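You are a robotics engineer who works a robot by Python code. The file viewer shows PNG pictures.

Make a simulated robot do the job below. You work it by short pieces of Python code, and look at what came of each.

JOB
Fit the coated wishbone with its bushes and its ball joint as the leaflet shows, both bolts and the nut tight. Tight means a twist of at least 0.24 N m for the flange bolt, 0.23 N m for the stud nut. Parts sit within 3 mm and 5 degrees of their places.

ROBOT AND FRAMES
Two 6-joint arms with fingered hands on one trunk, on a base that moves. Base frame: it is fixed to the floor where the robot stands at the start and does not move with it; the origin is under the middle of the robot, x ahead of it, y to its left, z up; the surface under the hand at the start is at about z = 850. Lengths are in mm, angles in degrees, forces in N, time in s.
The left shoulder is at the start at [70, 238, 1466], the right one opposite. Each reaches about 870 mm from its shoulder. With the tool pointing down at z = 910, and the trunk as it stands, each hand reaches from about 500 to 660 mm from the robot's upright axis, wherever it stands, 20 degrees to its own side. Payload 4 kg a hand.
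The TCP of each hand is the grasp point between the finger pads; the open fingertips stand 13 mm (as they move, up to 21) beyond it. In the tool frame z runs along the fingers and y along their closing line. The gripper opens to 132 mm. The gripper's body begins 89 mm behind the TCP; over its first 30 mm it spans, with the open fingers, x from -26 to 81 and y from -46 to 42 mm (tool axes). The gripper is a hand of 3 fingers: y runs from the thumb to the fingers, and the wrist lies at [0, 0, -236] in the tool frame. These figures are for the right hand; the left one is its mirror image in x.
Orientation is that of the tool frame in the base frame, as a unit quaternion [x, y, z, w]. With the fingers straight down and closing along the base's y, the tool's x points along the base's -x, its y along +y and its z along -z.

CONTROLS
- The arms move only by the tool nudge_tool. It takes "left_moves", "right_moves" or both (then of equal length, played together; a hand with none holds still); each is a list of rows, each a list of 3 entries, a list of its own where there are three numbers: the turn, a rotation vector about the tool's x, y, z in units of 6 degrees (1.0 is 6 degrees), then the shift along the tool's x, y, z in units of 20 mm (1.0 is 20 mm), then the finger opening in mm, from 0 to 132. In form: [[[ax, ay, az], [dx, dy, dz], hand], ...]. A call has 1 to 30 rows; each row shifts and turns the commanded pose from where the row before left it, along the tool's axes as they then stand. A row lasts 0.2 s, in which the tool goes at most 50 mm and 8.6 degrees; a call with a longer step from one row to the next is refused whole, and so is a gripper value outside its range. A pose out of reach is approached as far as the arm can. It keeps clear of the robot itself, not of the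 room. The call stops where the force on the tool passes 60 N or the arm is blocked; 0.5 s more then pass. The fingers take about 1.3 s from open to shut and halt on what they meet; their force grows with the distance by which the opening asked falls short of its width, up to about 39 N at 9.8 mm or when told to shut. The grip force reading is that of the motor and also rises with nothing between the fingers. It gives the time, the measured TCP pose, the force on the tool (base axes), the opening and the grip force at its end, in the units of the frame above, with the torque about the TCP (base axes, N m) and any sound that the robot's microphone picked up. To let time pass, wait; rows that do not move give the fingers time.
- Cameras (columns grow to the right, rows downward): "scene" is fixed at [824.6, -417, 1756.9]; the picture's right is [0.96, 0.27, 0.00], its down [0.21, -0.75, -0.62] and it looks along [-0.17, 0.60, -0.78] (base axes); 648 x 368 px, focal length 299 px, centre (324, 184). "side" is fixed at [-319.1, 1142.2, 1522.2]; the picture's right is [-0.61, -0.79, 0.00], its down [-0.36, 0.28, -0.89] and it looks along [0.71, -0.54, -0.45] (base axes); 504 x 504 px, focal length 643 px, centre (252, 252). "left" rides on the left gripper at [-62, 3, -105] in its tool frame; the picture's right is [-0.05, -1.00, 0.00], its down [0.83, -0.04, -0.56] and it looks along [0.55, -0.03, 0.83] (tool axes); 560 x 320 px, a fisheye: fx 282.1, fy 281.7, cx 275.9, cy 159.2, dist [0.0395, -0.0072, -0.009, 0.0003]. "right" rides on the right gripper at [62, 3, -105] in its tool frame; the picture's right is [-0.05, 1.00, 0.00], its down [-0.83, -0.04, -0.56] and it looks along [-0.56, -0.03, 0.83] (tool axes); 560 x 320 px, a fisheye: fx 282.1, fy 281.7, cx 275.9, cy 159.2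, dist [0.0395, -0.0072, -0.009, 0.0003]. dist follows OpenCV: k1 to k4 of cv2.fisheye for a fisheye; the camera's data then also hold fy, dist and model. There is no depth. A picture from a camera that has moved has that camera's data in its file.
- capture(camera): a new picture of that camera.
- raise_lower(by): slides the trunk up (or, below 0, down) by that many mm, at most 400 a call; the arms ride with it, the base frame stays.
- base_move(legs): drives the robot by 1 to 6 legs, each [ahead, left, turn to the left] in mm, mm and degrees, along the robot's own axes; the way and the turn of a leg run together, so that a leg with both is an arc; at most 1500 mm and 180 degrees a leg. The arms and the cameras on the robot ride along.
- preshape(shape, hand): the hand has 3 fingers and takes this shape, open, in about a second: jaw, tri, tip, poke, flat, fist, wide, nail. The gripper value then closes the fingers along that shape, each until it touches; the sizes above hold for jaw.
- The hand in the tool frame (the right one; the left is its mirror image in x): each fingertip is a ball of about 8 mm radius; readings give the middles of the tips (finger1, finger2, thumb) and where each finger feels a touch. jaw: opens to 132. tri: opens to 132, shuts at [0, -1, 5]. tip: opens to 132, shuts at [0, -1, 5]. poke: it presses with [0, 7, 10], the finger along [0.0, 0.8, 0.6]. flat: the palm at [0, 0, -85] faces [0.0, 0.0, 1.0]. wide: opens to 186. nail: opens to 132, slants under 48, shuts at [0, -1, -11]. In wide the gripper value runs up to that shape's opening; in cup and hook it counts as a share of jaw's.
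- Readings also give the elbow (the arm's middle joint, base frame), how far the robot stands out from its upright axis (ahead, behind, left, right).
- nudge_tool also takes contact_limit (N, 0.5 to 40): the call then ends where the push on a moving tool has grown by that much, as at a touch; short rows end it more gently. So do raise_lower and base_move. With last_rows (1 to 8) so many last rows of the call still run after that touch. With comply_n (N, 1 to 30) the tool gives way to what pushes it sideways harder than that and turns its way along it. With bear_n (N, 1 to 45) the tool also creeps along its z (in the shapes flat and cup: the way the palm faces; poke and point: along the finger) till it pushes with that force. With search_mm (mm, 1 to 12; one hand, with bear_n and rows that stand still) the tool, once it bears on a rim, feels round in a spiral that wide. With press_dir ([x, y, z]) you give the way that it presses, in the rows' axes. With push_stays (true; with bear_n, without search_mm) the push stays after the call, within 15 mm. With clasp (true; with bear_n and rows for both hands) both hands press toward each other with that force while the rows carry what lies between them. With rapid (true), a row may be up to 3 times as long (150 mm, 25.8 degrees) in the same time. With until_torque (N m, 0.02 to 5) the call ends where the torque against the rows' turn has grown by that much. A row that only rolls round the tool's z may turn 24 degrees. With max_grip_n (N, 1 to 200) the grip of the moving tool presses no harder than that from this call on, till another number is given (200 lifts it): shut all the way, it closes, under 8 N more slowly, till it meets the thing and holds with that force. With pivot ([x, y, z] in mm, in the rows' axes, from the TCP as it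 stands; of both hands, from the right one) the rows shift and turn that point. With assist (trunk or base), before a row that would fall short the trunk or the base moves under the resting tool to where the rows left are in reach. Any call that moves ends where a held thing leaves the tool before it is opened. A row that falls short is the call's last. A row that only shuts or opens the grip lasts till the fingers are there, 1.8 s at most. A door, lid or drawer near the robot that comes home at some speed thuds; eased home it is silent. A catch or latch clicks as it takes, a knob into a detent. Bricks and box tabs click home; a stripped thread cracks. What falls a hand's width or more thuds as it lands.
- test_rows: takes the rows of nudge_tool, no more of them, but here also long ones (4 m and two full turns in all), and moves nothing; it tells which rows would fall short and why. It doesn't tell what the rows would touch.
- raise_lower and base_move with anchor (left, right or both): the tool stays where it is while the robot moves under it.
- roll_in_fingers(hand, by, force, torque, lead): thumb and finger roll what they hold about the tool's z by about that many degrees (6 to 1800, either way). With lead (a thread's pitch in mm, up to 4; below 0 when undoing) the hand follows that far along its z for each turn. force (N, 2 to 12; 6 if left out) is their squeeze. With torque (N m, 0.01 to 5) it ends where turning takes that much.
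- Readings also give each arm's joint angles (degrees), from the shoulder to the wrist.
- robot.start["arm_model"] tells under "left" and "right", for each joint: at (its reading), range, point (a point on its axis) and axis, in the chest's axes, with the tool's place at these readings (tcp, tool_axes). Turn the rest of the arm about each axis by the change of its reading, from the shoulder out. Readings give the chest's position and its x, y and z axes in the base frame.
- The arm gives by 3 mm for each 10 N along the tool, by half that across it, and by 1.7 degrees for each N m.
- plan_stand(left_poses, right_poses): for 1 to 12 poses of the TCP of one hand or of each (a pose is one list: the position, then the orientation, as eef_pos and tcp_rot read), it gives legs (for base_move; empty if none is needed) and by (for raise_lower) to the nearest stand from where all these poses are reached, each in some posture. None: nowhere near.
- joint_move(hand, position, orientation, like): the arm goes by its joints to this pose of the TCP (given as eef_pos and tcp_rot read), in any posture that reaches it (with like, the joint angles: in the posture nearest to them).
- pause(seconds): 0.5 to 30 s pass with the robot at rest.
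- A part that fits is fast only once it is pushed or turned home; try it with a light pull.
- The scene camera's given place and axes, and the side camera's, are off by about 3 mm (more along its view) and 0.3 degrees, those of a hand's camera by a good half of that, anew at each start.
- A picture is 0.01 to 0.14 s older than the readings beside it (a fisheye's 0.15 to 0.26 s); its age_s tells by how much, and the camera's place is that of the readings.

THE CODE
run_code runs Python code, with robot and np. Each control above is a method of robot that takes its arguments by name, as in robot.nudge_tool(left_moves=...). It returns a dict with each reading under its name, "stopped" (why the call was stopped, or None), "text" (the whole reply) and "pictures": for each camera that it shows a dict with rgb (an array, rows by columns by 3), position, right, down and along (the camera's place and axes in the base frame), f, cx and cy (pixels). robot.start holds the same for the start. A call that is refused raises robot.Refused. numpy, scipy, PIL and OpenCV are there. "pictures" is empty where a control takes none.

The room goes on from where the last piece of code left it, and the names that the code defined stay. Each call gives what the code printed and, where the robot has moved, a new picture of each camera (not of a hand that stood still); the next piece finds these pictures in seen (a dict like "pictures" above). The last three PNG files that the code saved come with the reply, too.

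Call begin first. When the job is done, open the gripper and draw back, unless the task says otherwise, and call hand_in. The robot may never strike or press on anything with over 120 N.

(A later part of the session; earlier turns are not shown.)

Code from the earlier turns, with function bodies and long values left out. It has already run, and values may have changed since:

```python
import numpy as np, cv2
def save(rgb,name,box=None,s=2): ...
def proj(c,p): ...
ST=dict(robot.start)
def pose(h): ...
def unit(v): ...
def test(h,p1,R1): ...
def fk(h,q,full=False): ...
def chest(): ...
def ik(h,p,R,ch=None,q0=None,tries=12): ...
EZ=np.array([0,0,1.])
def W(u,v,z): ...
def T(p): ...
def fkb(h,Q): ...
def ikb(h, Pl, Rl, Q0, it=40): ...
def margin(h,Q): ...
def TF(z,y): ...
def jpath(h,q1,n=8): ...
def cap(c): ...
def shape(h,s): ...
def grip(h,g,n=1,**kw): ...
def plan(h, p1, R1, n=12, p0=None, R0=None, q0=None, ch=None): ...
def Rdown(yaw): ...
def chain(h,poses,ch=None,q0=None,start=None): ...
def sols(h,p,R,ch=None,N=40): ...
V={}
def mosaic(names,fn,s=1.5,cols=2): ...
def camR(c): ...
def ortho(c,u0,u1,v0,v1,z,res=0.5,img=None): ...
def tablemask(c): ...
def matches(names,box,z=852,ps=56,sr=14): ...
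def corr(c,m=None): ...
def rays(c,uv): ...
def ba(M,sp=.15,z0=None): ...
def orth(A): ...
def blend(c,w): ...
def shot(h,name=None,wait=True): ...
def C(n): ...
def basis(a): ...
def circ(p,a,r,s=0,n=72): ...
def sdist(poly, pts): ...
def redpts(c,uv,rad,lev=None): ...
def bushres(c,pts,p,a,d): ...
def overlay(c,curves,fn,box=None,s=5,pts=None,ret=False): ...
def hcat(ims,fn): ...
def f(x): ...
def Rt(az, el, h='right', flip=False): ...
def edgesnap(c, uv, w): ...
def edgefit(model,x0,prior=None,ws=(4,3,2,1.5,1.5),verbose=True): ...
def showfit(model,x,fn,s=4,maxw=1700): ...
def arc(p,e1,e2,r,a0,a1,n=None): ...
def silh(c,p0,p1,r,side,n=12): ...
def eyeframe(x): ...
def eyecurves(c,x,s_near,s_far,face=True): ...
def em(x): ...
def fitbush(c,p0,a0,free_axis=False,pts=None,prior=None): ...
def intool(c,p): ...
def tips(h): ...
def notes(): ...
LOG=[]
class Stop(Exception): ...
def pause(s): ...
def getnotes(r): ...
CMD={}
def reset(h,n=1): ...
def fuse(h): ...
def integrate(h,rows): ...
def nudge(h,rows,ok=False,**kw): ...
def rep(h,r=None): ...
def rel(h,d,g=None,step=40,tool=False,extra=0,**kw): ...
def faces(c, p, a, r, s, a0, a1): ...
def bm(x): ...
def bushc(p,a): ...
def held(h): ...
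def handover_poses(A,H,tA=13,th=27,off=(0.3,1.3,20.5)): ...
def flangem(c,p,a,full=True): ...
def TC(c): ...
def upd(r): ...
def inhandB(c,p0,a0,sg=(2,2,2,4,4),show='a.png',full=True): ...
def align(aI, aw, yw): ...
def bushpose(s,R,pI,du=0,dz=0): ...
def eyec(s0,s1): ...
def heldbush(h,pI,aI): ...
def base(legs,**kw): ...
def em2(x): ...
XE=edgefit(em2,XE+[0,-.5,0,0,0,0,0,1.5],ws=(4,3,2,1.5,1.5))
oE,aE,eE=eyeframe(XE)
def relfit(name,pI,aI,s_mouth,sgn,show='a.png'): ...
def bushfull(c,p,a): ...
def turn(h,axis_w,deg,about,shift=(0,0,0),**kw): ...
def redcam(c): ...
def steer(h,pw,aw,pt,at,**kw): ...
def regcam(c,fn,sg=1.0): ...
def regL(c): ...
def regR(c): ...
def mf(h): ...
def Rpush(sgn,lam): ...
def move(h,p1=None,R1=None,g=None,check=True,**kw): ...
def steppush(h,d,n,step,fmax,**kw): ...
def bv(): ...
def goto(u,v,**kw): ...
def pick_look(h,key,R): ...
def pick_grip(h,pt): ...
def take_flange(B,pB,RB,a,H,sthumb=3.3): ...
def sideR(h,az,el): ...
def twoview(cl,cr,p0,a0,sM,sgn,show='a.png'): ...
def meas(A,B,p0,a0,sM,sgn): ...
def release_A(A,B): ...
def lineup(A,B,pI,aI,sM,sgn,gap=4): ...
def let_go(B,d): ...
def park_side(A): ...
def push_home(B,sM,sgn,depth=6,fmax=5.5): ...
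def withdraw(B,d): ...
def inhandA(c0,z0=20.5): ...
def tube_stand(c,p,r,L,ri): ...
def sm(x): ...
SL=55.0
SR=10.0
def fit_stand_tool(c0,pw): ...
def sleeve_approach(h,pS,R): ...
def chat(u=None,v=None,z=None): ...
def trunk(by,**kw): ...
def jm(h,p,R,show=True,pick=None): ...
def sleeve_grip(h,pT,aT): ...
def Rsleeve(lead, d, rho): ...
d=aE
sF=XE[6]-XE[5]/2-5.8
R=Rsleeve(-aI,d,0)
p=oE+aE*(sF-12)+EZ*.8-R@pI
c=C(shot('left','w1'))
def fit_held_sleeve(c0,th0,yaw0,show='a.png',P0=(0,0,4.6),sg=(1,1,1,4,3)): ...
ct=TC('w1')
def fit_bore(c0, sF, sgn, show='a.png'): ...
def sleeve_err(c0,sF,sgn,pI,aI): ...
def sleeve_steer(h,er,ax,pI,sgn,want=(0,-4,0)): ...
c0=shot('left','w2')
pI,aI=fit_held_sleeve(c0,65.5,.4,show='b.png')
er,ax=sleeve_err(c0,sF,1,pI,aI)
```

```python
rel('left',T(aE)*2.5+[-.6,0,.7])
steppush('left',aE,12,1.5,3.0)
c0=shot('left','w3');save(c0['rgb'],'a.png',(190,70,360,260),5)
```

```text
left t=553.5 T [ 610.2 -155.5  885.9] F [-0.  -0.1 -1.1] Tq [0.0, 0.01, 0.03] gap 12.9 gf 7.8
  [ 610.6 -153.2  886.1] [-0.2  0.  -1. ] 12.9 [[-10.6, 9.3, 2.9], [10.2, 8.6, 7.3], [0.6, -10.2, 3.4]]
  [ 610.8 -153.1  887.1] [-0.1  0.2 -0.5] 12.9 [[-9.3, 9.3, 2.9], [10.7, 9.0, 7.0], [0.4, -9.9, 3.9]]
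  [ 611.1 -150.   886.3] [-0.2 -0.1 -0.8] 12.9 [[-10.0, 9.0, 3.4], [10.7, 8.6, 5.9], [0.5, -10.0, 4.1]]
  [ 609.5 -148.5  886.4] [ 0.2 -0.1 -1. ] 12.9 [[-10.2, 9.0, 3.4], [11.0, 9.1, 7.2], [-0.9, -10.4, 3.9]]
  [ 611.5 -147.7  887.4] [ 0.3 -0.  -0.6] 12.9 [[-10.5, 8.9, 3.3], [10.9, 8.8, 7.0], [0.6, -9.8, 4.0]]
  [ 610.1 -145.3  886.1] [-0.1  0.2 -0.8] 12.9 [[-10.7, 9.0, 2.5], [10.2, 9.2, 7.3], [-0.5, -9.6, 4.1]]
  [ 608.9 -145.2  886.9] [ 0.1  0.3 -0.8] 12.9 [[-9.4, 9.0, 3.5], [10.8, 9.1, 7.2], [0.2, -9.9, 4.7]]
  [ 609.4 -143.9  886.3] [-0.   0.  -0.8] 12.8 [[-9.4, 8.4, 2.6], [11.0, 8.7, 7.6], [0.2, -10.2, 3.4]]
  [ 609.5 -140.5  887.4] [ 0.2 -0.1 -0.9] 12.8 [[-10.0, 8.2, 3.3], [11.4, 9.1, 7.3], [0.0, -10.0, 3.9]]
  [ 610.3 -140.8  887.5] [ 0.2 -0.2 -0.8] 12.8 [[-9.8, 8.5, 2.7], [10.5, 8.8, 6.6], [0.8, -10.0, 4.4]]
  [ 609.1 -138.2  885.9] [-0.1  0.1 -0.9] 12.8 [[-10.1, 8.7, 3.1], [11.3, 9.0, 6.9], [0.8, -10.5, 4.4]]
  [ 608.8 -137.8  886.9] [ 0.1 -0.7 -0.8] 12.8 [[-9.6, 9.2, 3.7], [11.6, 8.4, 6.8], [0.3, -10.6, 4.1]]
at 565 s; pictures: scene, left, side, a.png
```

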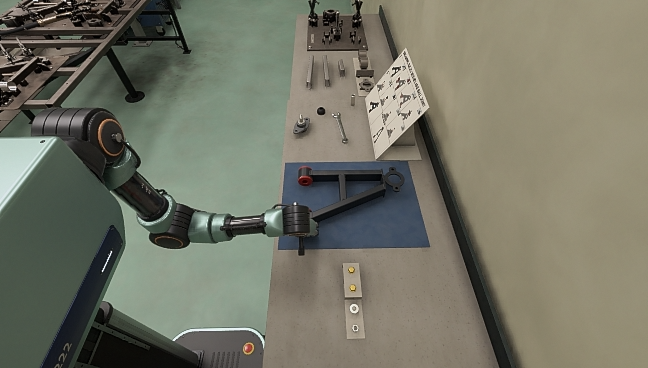

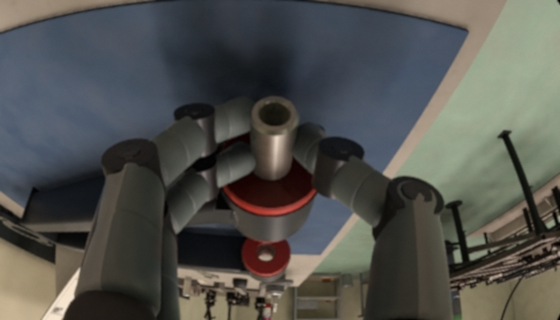

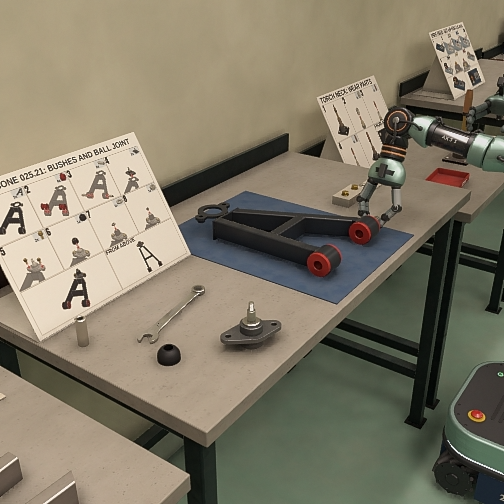

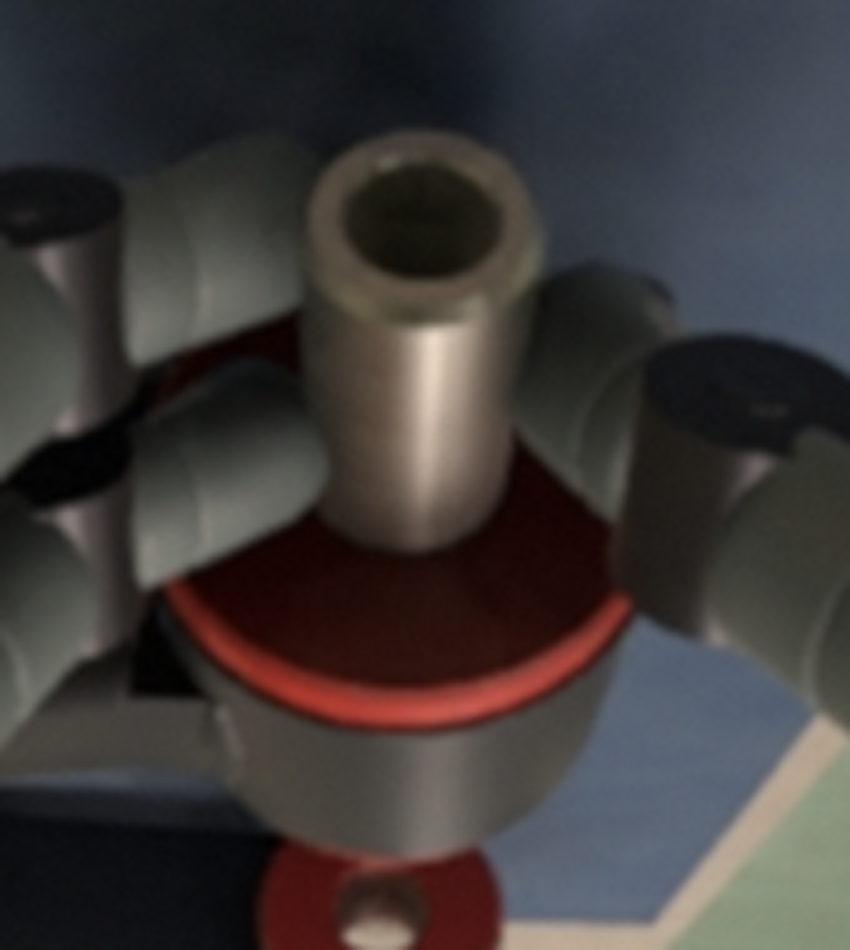

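```python
steppush('left',aE,4,1.0,1.8)
rel('left',T(aE)*-.7)
steppush('left',-EZ,4,.4,0.0)
grip('left',0,max_grip_n=2,n=3);tips('left')
grip('left',23,n=3,ok=True);tips('left')
c0=shot('left','w4');save(c0['rgb'],'a.png',(190,70,360,260),5)
```

```text
[ 610.7 -135.1  887.2] [ 0.1  0.  -1.1] 12.8 [[-10.4, 9.2, 2.9], [9.4, 9.2, 7.2], [0.3, -10.3, 4.2]]
  [ 610.4 -135.3  887.8] [ 0.1 -0.3 -1.1] 12.8 [[-9.5, 9.3, 3.1], [11.1, 10.4, 8.0], [-0.2, -10.2, 3.6]]
  [ 610.4 -135.2  887.8] [ 0.2 -1.6 -1.5] 12.8 [[-9.5, 9.5, 2.9], [12.4, 10.5, 10.0], [0.0, -10.1, 3.7]]
  [ 610.4 -135.1  887.8] [ 0.5 -3.7 -1.7] 12.8 [[-10.1, 9.1, 3.2], [13.4, 10.7, 10.7], [0.0, -10.4, 3.7]]
left t=568.7 T [ 610.4 -135.1  887.8] F [-0.3 -4.4 -1.2] Tq [-0.02, -0.0, -0.04] gap 12.8 gf 8.1
  [ 610.5 -135.   887.8] [ 0.4 -3.8 -1.3] 12.8 [[-10.0, 9.1, 3.0], [13.1, 11.1, 11.1], [-0.1, -9.6, 4.4]]
  [ 610.6 -135.1  887.6] [-0.2 -4.4 -0.1] 12.8 [[-9.8, 10.0, 3.5], [12.7, 10.4, 10.8], [0.8, -10.1, 3.6]]
  [ 610.7 -135.1  887.4] [-0.1 -2.4  0.3] 12.5 [[-9.9, 8.9, 2.7], [13.2, 11.1, 9.6], [-0.3, -9.1, 3.7]]
   tips [[-11.7, 13.6, 4.9], [11.9, 14.8, 6.5], [-0.4, -17.0, 4.1]] touch [[-10.6, 8.5, 2.3], [13.6, 11.0, 11.3], [0.6, -10.0, 3.9]] gap 14.2 gf 1.8
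   tips [[-11.5, 19.0, 5.6], [12.2, 18.9, 4.8], [-0.4, -21.2, 4.9]] touch [None, [17.0, 17.6, 14.4], None] gap 20.7 gf 0.0
at 574 s; pictures: scene, left, side, a.png
```

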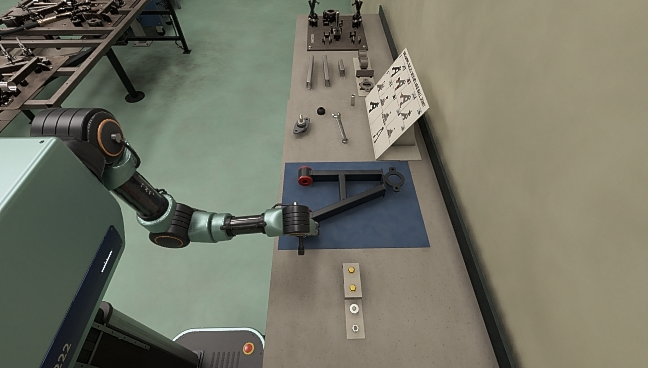

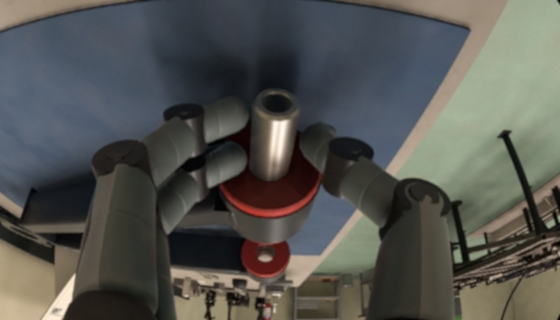

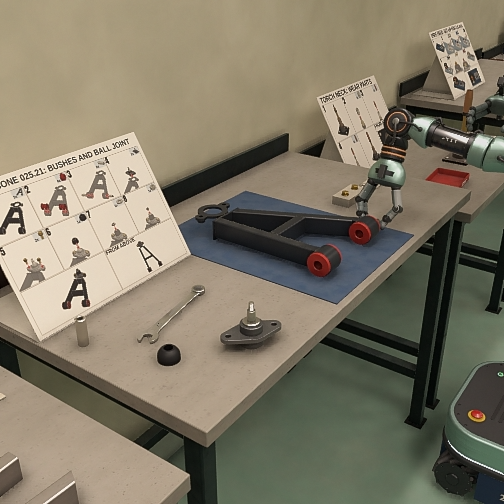

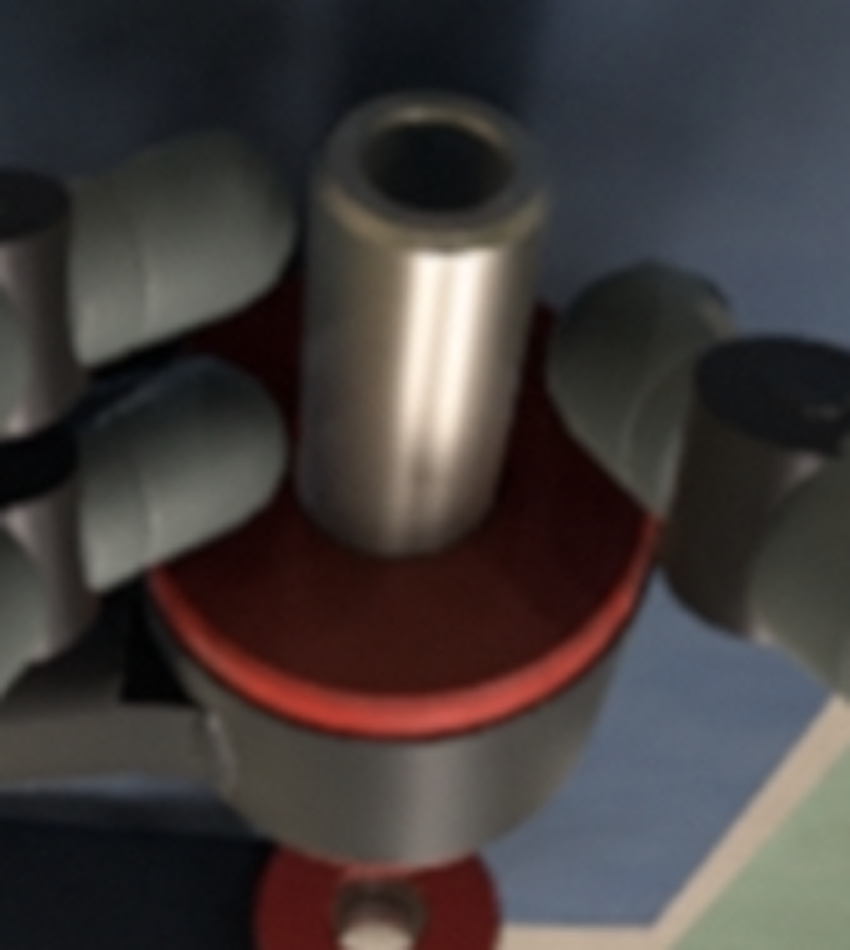

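```python
rel('left',T(aE)*-3);grip('left',50);rel('left',[0,0,30],step=10);rel('left',[0,0,40],g=84,max_grip_n=30)
tipT=np.array([0,50,5.3]);Rp=Rpush(1,25)
pp=oE+aE*(sF-37-8-8)+EZ*-2.5-Rp@tipT
move('left',pp+[0,0,70],Rp,quiet=True);move('left',pp+[0,0,10],Rp,step=20,quiet=True);move('left',pp,Rp,step=3,contact_limit=3)
c=C(shot('left','w5'));overlay(c,[circ(oE+aE*sF,aE,26),circ(oE+aE*(sF-37)-4*EZ,aE,10),c['tp']+c['tips']@c['tR'].T],'a.png',s=6)
```

```text
left t=575.0 T [ 609.3 -135.5  884.7] F [-0.  -0.5  0.1] Tq [0.01, -0.0, -0.03] gap 21.3 gf 0.1
left t=576.9 T [ 608.2 -136.6  916.1] F [-0.7 -0.2 -0.3] Tq [0.02, -0.01, 0.04] gap 49.7 gf 0.1
left t=577.6 T [ 609.4 -137.9  954.5] F [-0.4 -0.4 -0.6] Tq [-0.04, 0.02, 0.04] gap 81.0 gf 0.0
left t=582.7 T [ 610.6 -124.   904.9] err [0.8 1.  1.2] ang 0.2 F [ 0.1 -0.1 -0.8] gap 83.2 gf 0.0
at 583 s; pictures: scene, left, side, a.png
```

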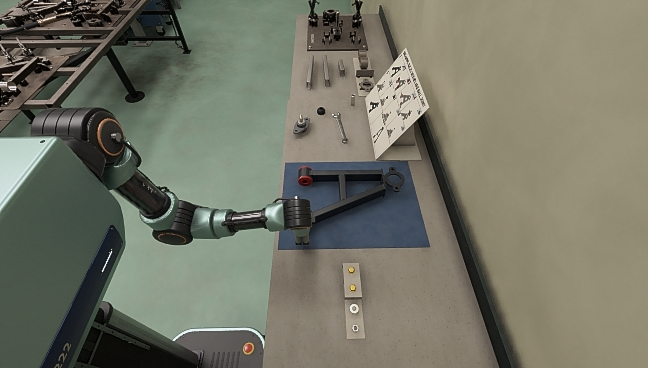

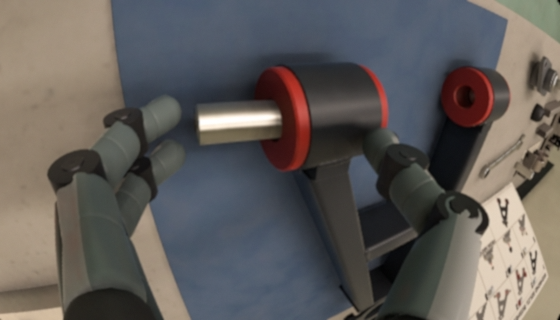

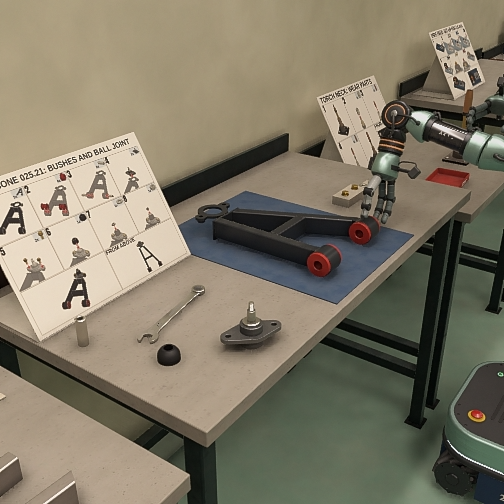

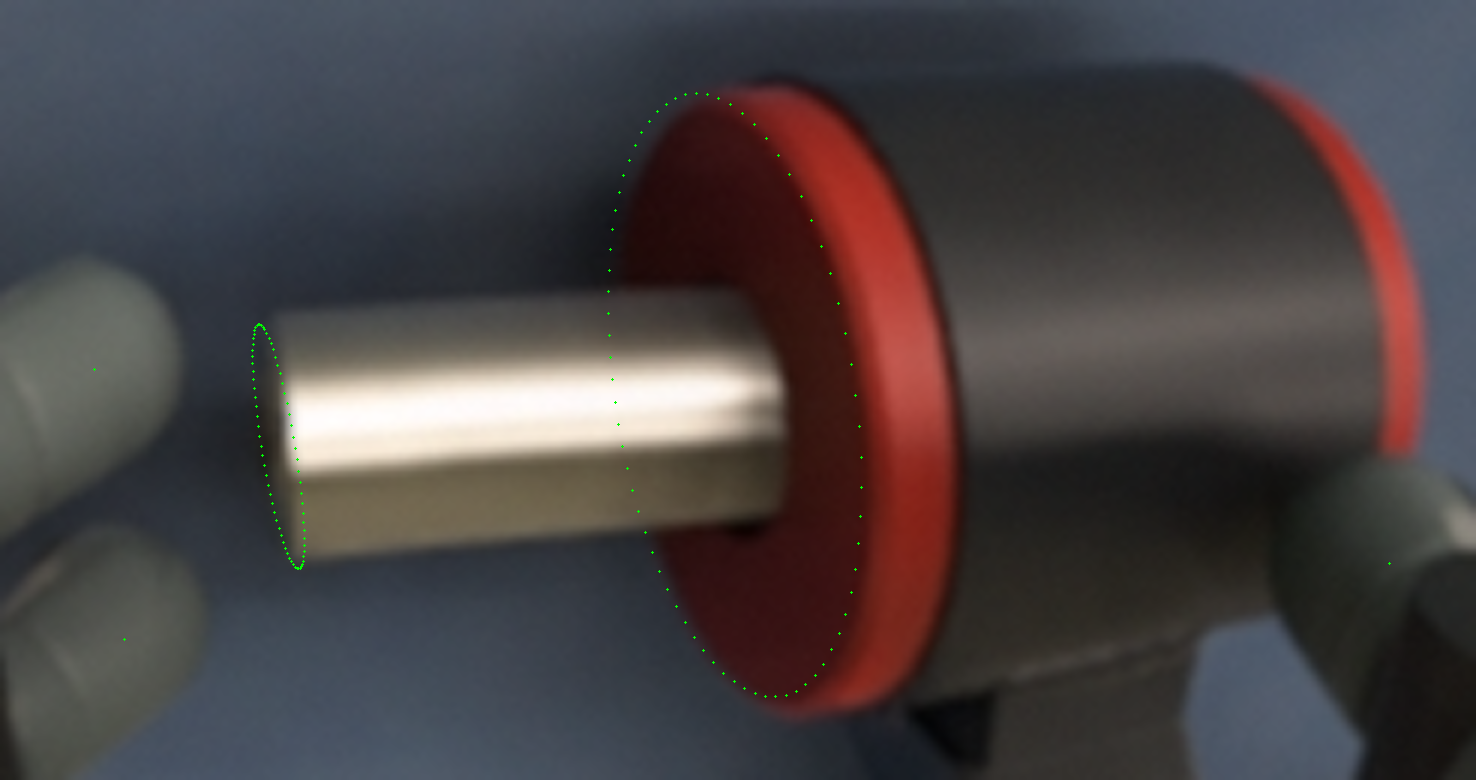

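```python
rel('left',T(aE)*6+[-1.3,0,-2.3])
steppush('left',unit(aE+.33*EZ),8,2,2.5)
c=C(shot('left','w6'));overlay(c,[circ(oE+aE*sF,aE,26),c['tp']+c['tips']@c['tR'].T],'a.png',s=6)
```

```text
left t=583.9 T [ 607.9 -119.3  901.7] F [ 0.2  0.  -0.5] Tq [0.04, 0.01, -0.01] gap 83.2 gf 0.1
  [ 608.2 -117.2  901.6] [ 0.3  0.4 -0.3] 83.8 None
  [ 607.9 -115.2  903.4] [ 0.1 -0.8 -0.1] 83.9 [[-8.8, 43.6, 8.1], [8.0, 44.1, 8.1], None]
  [ 609.3 -113.9  904.2] [-0.1 -0.6 -0.1] 84.4 None
  [ 607.6 -110.8  903.6] [ 0.3 -0.2 -0.1] 84.8 None
  [ 608.5 -109.3  905.3] [ 0.6 -0.6 -0.2] 84.8 [None, [8.3, 43.9, 7.9], None]
  [ 609.1 -107.7  905.3] [ 0.2 -0.7  0.6] 84.8 [None, [8.7, 43.7, 7.6], None]
  [ 608.2 -104.8  906.9] [ 0.  -0.5 -0.2] 84.8 [None, [7.8, 44.6, 8.2], None]
  [ 607.2 -103.5  907.2] [ 0.2 -0.3 -0.4] 84.8 None
at 592 s; pictures: scene, left, side, a.png
```

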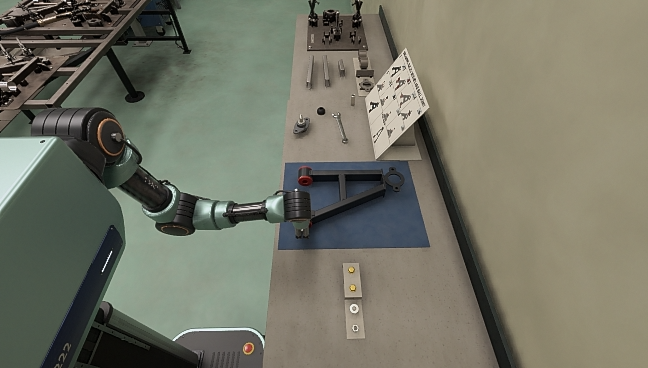

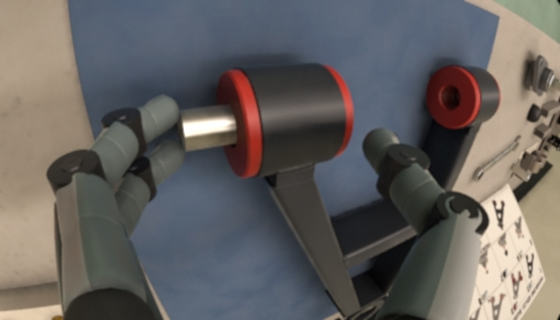

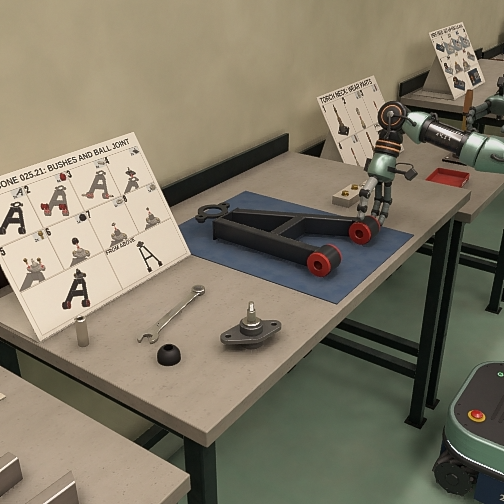

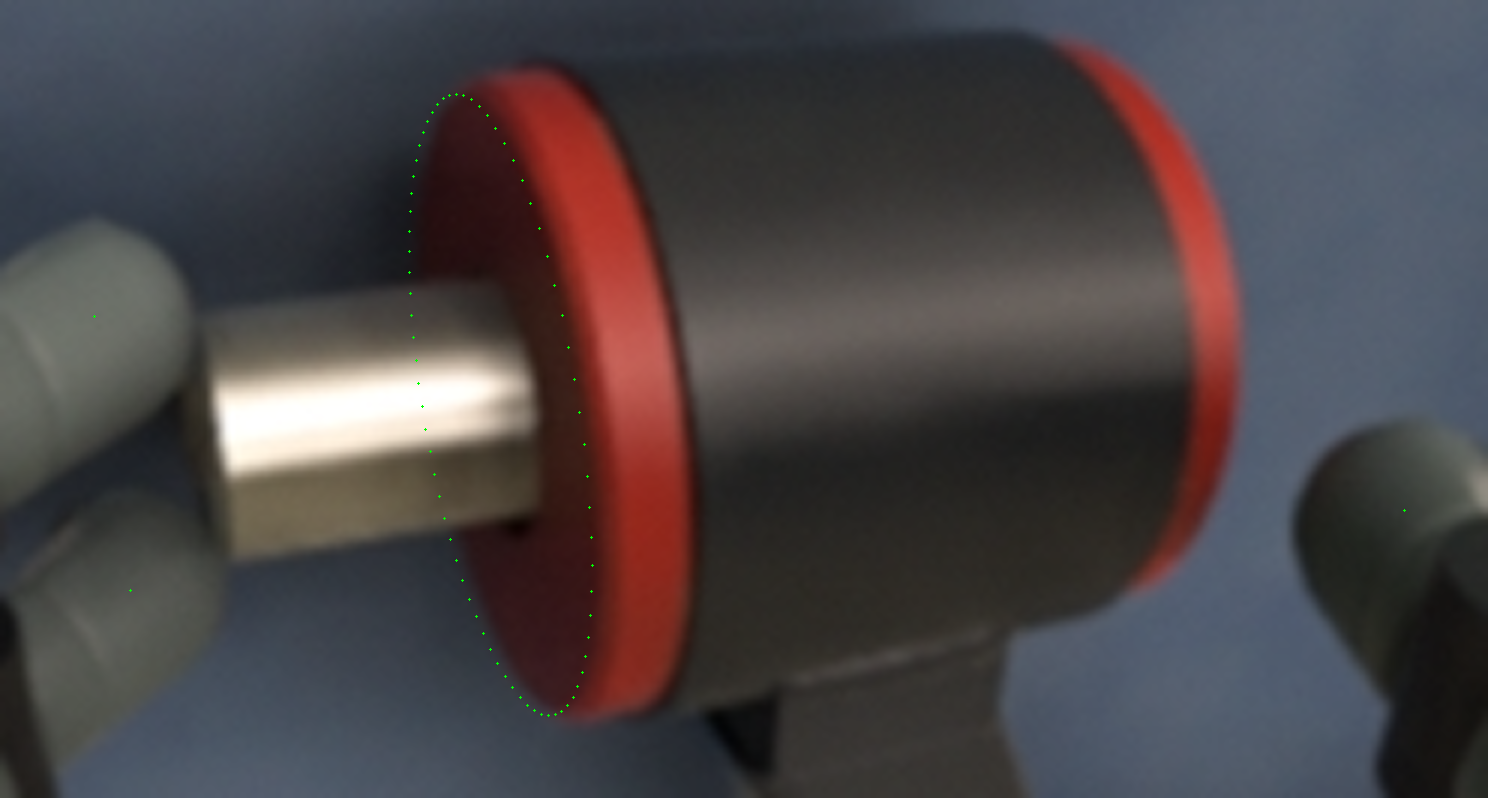

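```python
def press(B,d,fmax=5.5,n=8,step=.8):
    n0=len(LOG)
    for i in range(n):
        steppush(B,d,1,step,99)
        if any('snap' in l['text'] for l in LOG[n0-1:]) or -np.array(ST[B+'_mean force'])@d>fmax: break
r=rel('left',T(aE)*28,step=1.5,contact_limit=2.5)
press('left',aE)
c=C(shot('left','w7'));overlay(c,[circ(oE+aE*sF,aE,26),c['tp']+c['tips']@c['tR'].T],'a.png',s=6)
```

```text
left t=595.8 T [608.5 -76.9 907. ] F [ 0.5 -0.9 -1.1] Tq [-0.03, -0.0, -0.01] gap 85.7 gf 0.0
  [608.8 -77.4 907.6] [ 0.1 -3.4 -1. ] 84.4 [[-11.5, 45.1, 7.1], [11.5, 44.3, 6.7], None]
  [608.8 -77.9 907.7] [ 0.1 -4.6 -0.8] 84.9 [[-12.6, 44.9, 8.1], [12.2, 44.9, 8.2], None]
  [608.7 -77.5 907.8] [-0.2 -5.7 -1.7] 84.8 [[-11.2, 45.0, 7.8], [12.1, 44.7, 7.5], None]
at 599 s; pictures: scene, left, side, a.png
```

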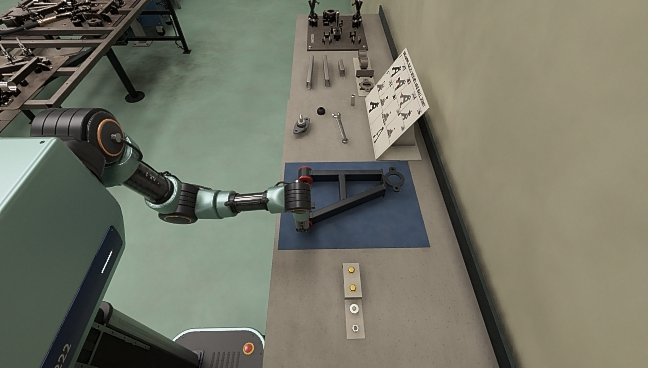

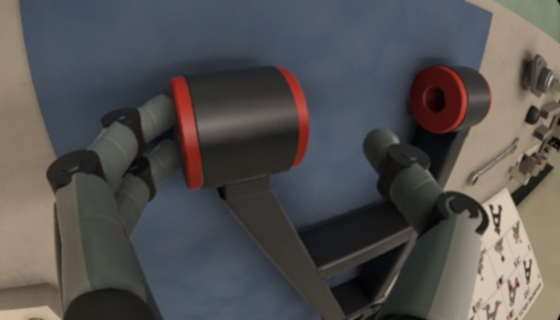

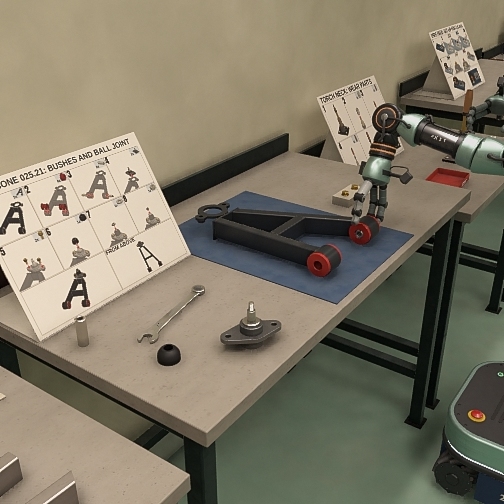

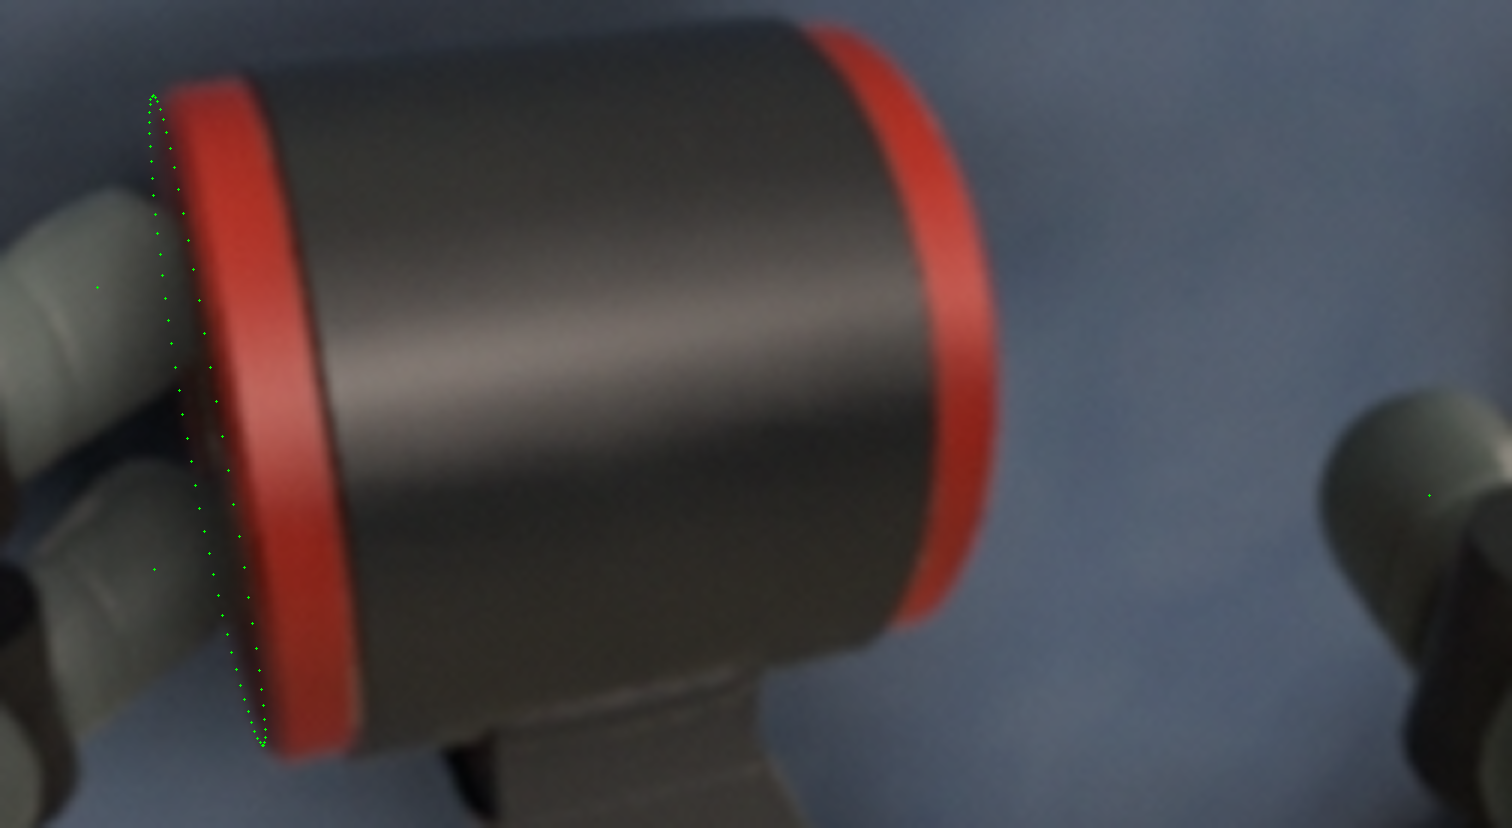

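```python
rel('left',T(aE)*-22,step=6);c=C(shot('left','w8'));save(c['rgb'],'b.png',(150,40,400,220),5)
rel('left',[-18.5,0,-1.0]);rel('left',T(aE)*15,step=5)
n0=len(LOG)
steppush('left',aE,12,.6,5.5)
c=C(shot('left','w9'));save(c['rgb'],'a.png',(120,40,370,220),5)
```

```text
left t=600.6 T [608.4 -95.4 907.1] F [-0.4  0.4  0.1] Tq [-0.01, 0.02, -0.03] gap 81.3 gf 0.1
left t=601.8 T [590.7 -94.8 906.7] F [-0.5  0.9 -0.6] Tq [-0.01, 0.01, -0.03] gap 83.4 gf 0.1
left t=602.9 T [589.7 -79.8 906.4] F [ 0.3  0.6 -0.1] Tq [0.0, 0.01, 0.0] gap 83.4 gf 0.1
  [589.8 -80.2 906.4] [ 0.1  0.2 -0.3] 83.4 None
  [589.4 -79.  905.7] [ 0.1 -0.2 -0.2] 83.4 None
  [589.4 -79.  905.7] [-0.  -0.3 -0.1] 83.5 None
  [591.1 -78.4 905.1] [-0.4 -0.4 -0.1] 83.5 None
  [591.  -78.3 905.1] [-0.1 -0.3 -0.3] 83.5 None
  [590.9 -77.7 905.1] [ 0.  -0.3 -0.1] 83.7 [None, [11.0, 44.3, 7.3], None]
  [590.3 -77.2 905.3] [ 0.9 -0.9 -0.2] 84.2 [None, [9.0, 44.8, 7.6], None]
  [590.4 -76.9 904.9] [ 0.6 -1.9  0.5] 84.3 [None, [8.7, 45.4, 8.6], None]
  [589.9 -76.5 904.4] [ 0.7 -1.6  0.5] 84.6 [None, [8.7, 44.6, 7.4], None]
  [589.8 -76.4 904.3] [ 0.4 -2.2  0.6] 83.8 [None, [9.1, 44.6, 6.6], None]
  [589.9 -75.9 904.2] [ 0.4 -2.7  1.2] 84.7 [[-5.8, 44.6, 7.3], [7.5, 46.3, 7.5], None]
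  [589.6 -76.1 904.4] [ 0.2 -3.6  1. ] 83.1 [[-6.2, 45.4, 7.5], [7.8, 45.7, 8.3], None]
at 615 s; pictures: scene, left, side, b.png, a.png
```

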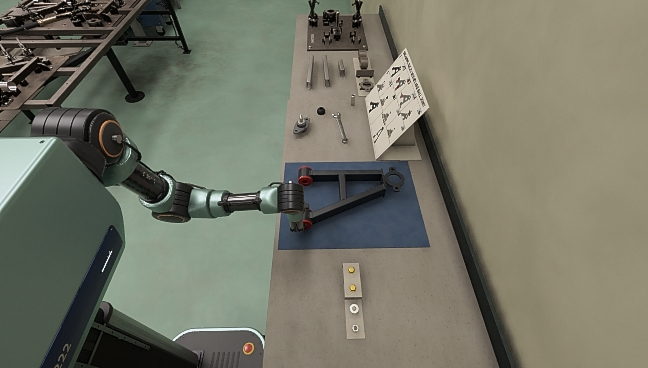

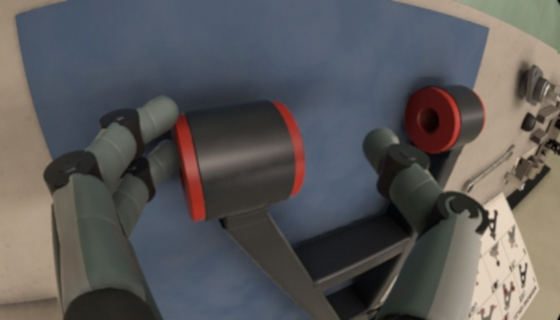

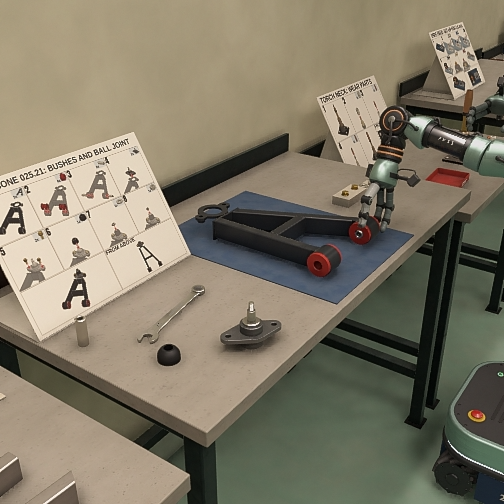

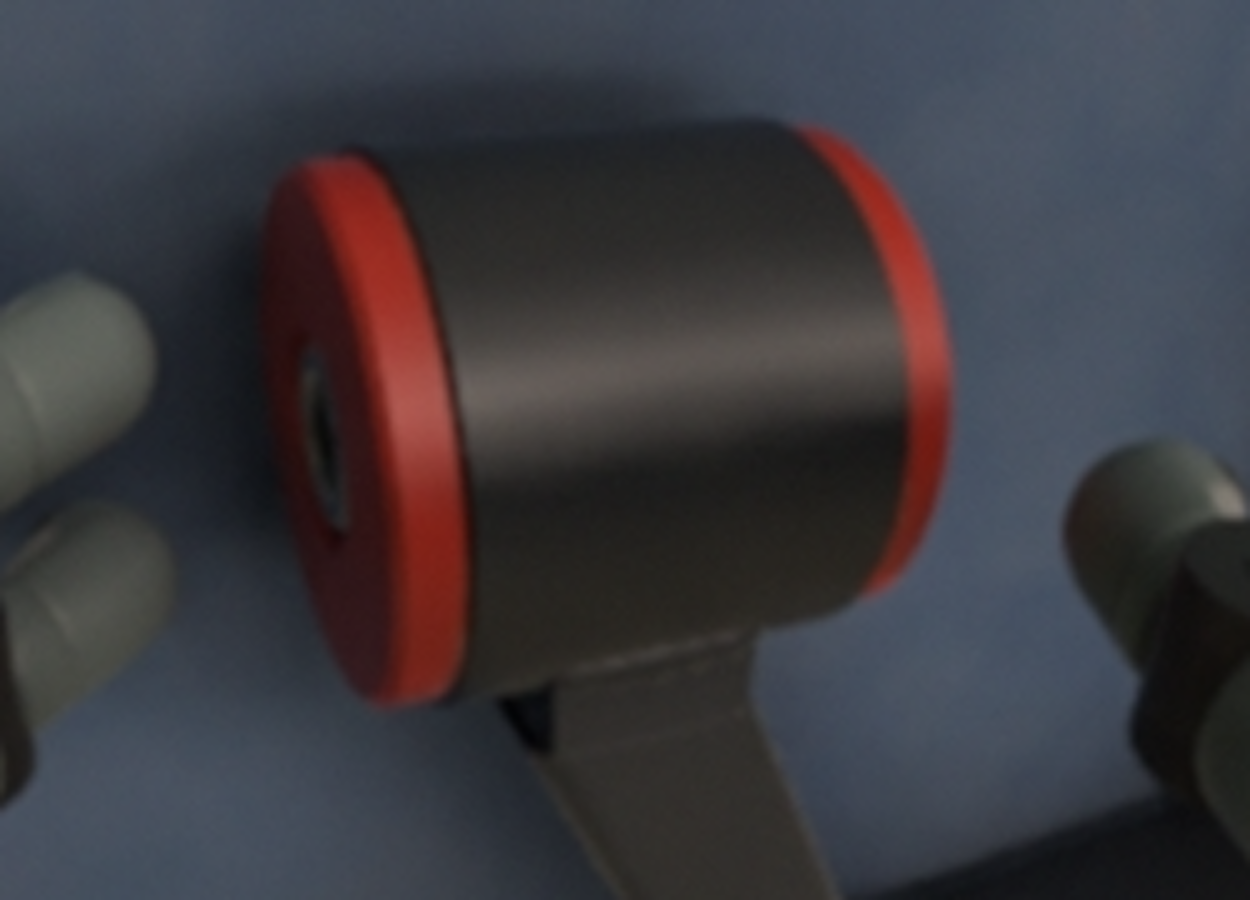

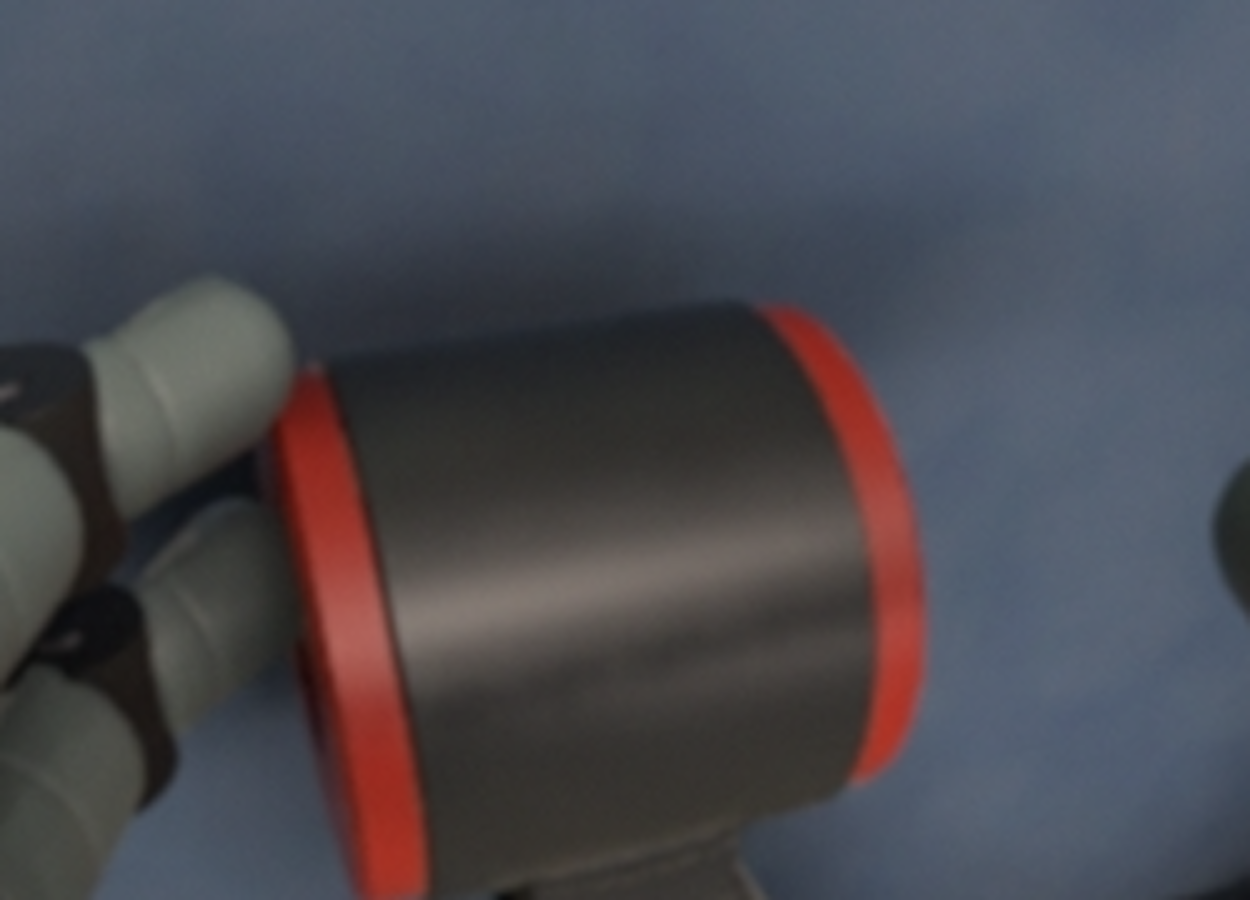

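```python
rel('left',T(aE)*-14,step=6)
c1=C(shot('left','x1'));
move('left',CMD['left'][0]+[0,0,45],quiet=True)
Rv=Rdown(-90)
move('left',W(640,-150,940),Rv,g=110,quiet=True);c2=C(shot('left','x2'))
move('left',W(640,-25,940),Rv,quiet=True);c3=C(shot('left','x3'))
sIn=XE[6]+XE[5]/2+5.8
hcat([overlay(c2,[circ(oE+aE*sF,aE,26)],None,s=7),overlay(c3,[circ(oE+aE*sIn,aE,26)],None,s=7)],'a.png')
```

```text
left t=615.6 T [590.7 -88.7 905.5] F [-0.7  0.4  0.1] Tq [0.01, -0.0, 0.01] gap 83.6 gf 0.0
at 621 s; pictures: scene, left, side, a.png
```

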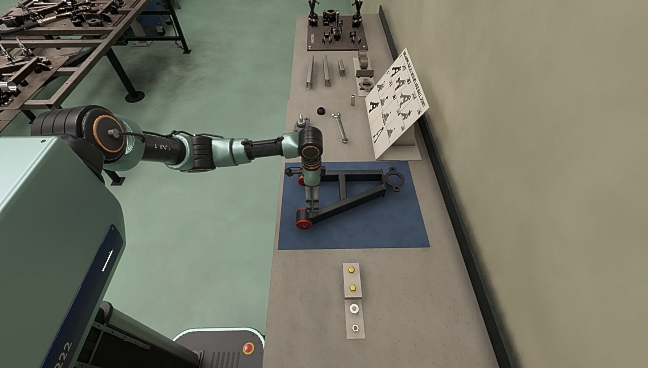

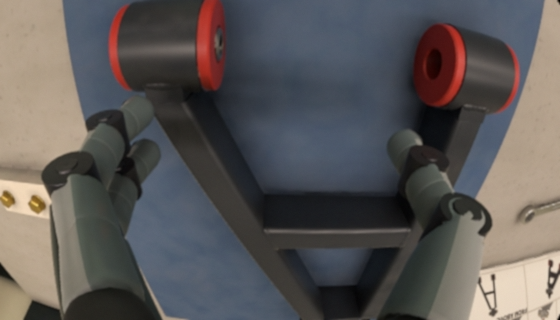

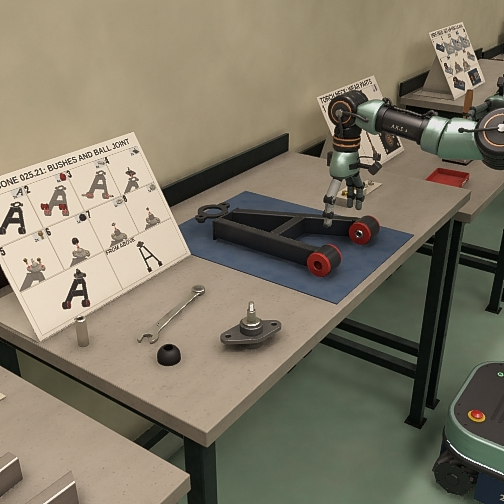

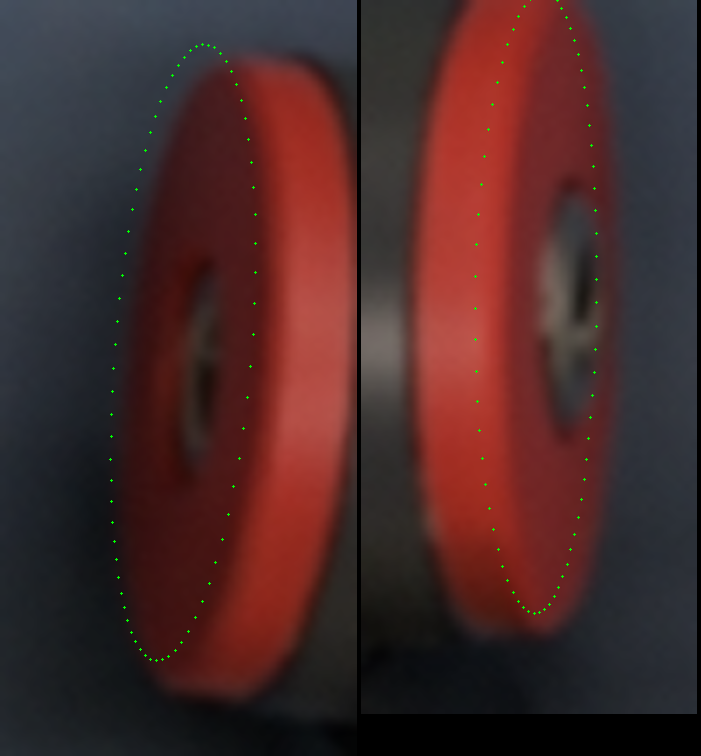

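```python
Rv=Rdown(90);sC=XE[6]+1.3
move('left',W(615,-80,960),Rdown(0),g=84,quiet=True)
pc_=oE+aE*(sC+1.0)+EZ*(0.3+4.6)
move('left',pc_+[0,0,45],Rv,quiet=True);move('left',pc_,Rv,step=4,contact_limit=3)
c=C(shot('left','x4'));overlay(c,[circ(oE+aE*(sC+s),aE,26) for s in(-28.1,28.1)]+[c['tp']+c['tips']@c['tR'].T],'b.png',s=5)
grip('left',64);grip('left',0,max_grip_n=4,n=4);tips('left');rep('left')
grip('left',0,max_grip_n=12,n=5);tips('left');rep('left');print(mf('left'))
```

```text
left t=630.3 T [608.6 -84.2 885.2] err [-1.   0.5  0. ] ang 0.3 F [-0.1  0.6 -0.6] gap 80.6 gf 0.1
   tips [[-12.8, 32.1, 4.7], [12.2, 32.8, 4.6], [-0.2, -34.8, 4.0]] touch [[-8.9, 27.1, 4.8], [9.6, 26.8, 4.7], [1.5, -28.7, -1.8]] gap 50.1 gf 3.8
left t=633.8 T [608.6 -84.3 885.4] F [-0.8 -0.1 -0.3] Tq [0.03, 0.01, 0.02] gap 50.1 gf 3.8
   tips [[-12.8, 32.1, 4.7], [13.0, 31.0, 5.4], [-0.5, -32.9, 3.8]] touch [[-8.7, 27.0, 4.9], [9.5, 27.4, 4.6], [-0.2, -30.1, -2.2]] gap 48.4 gf 12.0
left t=634.9 T [608.7 -84.4 885.2] F [-0.7 -0.4  0.7] Tq [0.11, -0.02, -0.02] gap 48.4 gf 12.0
[ 0.  -0.4  0.2]
at 635 s; pictures: scene, left, side, b.png
```

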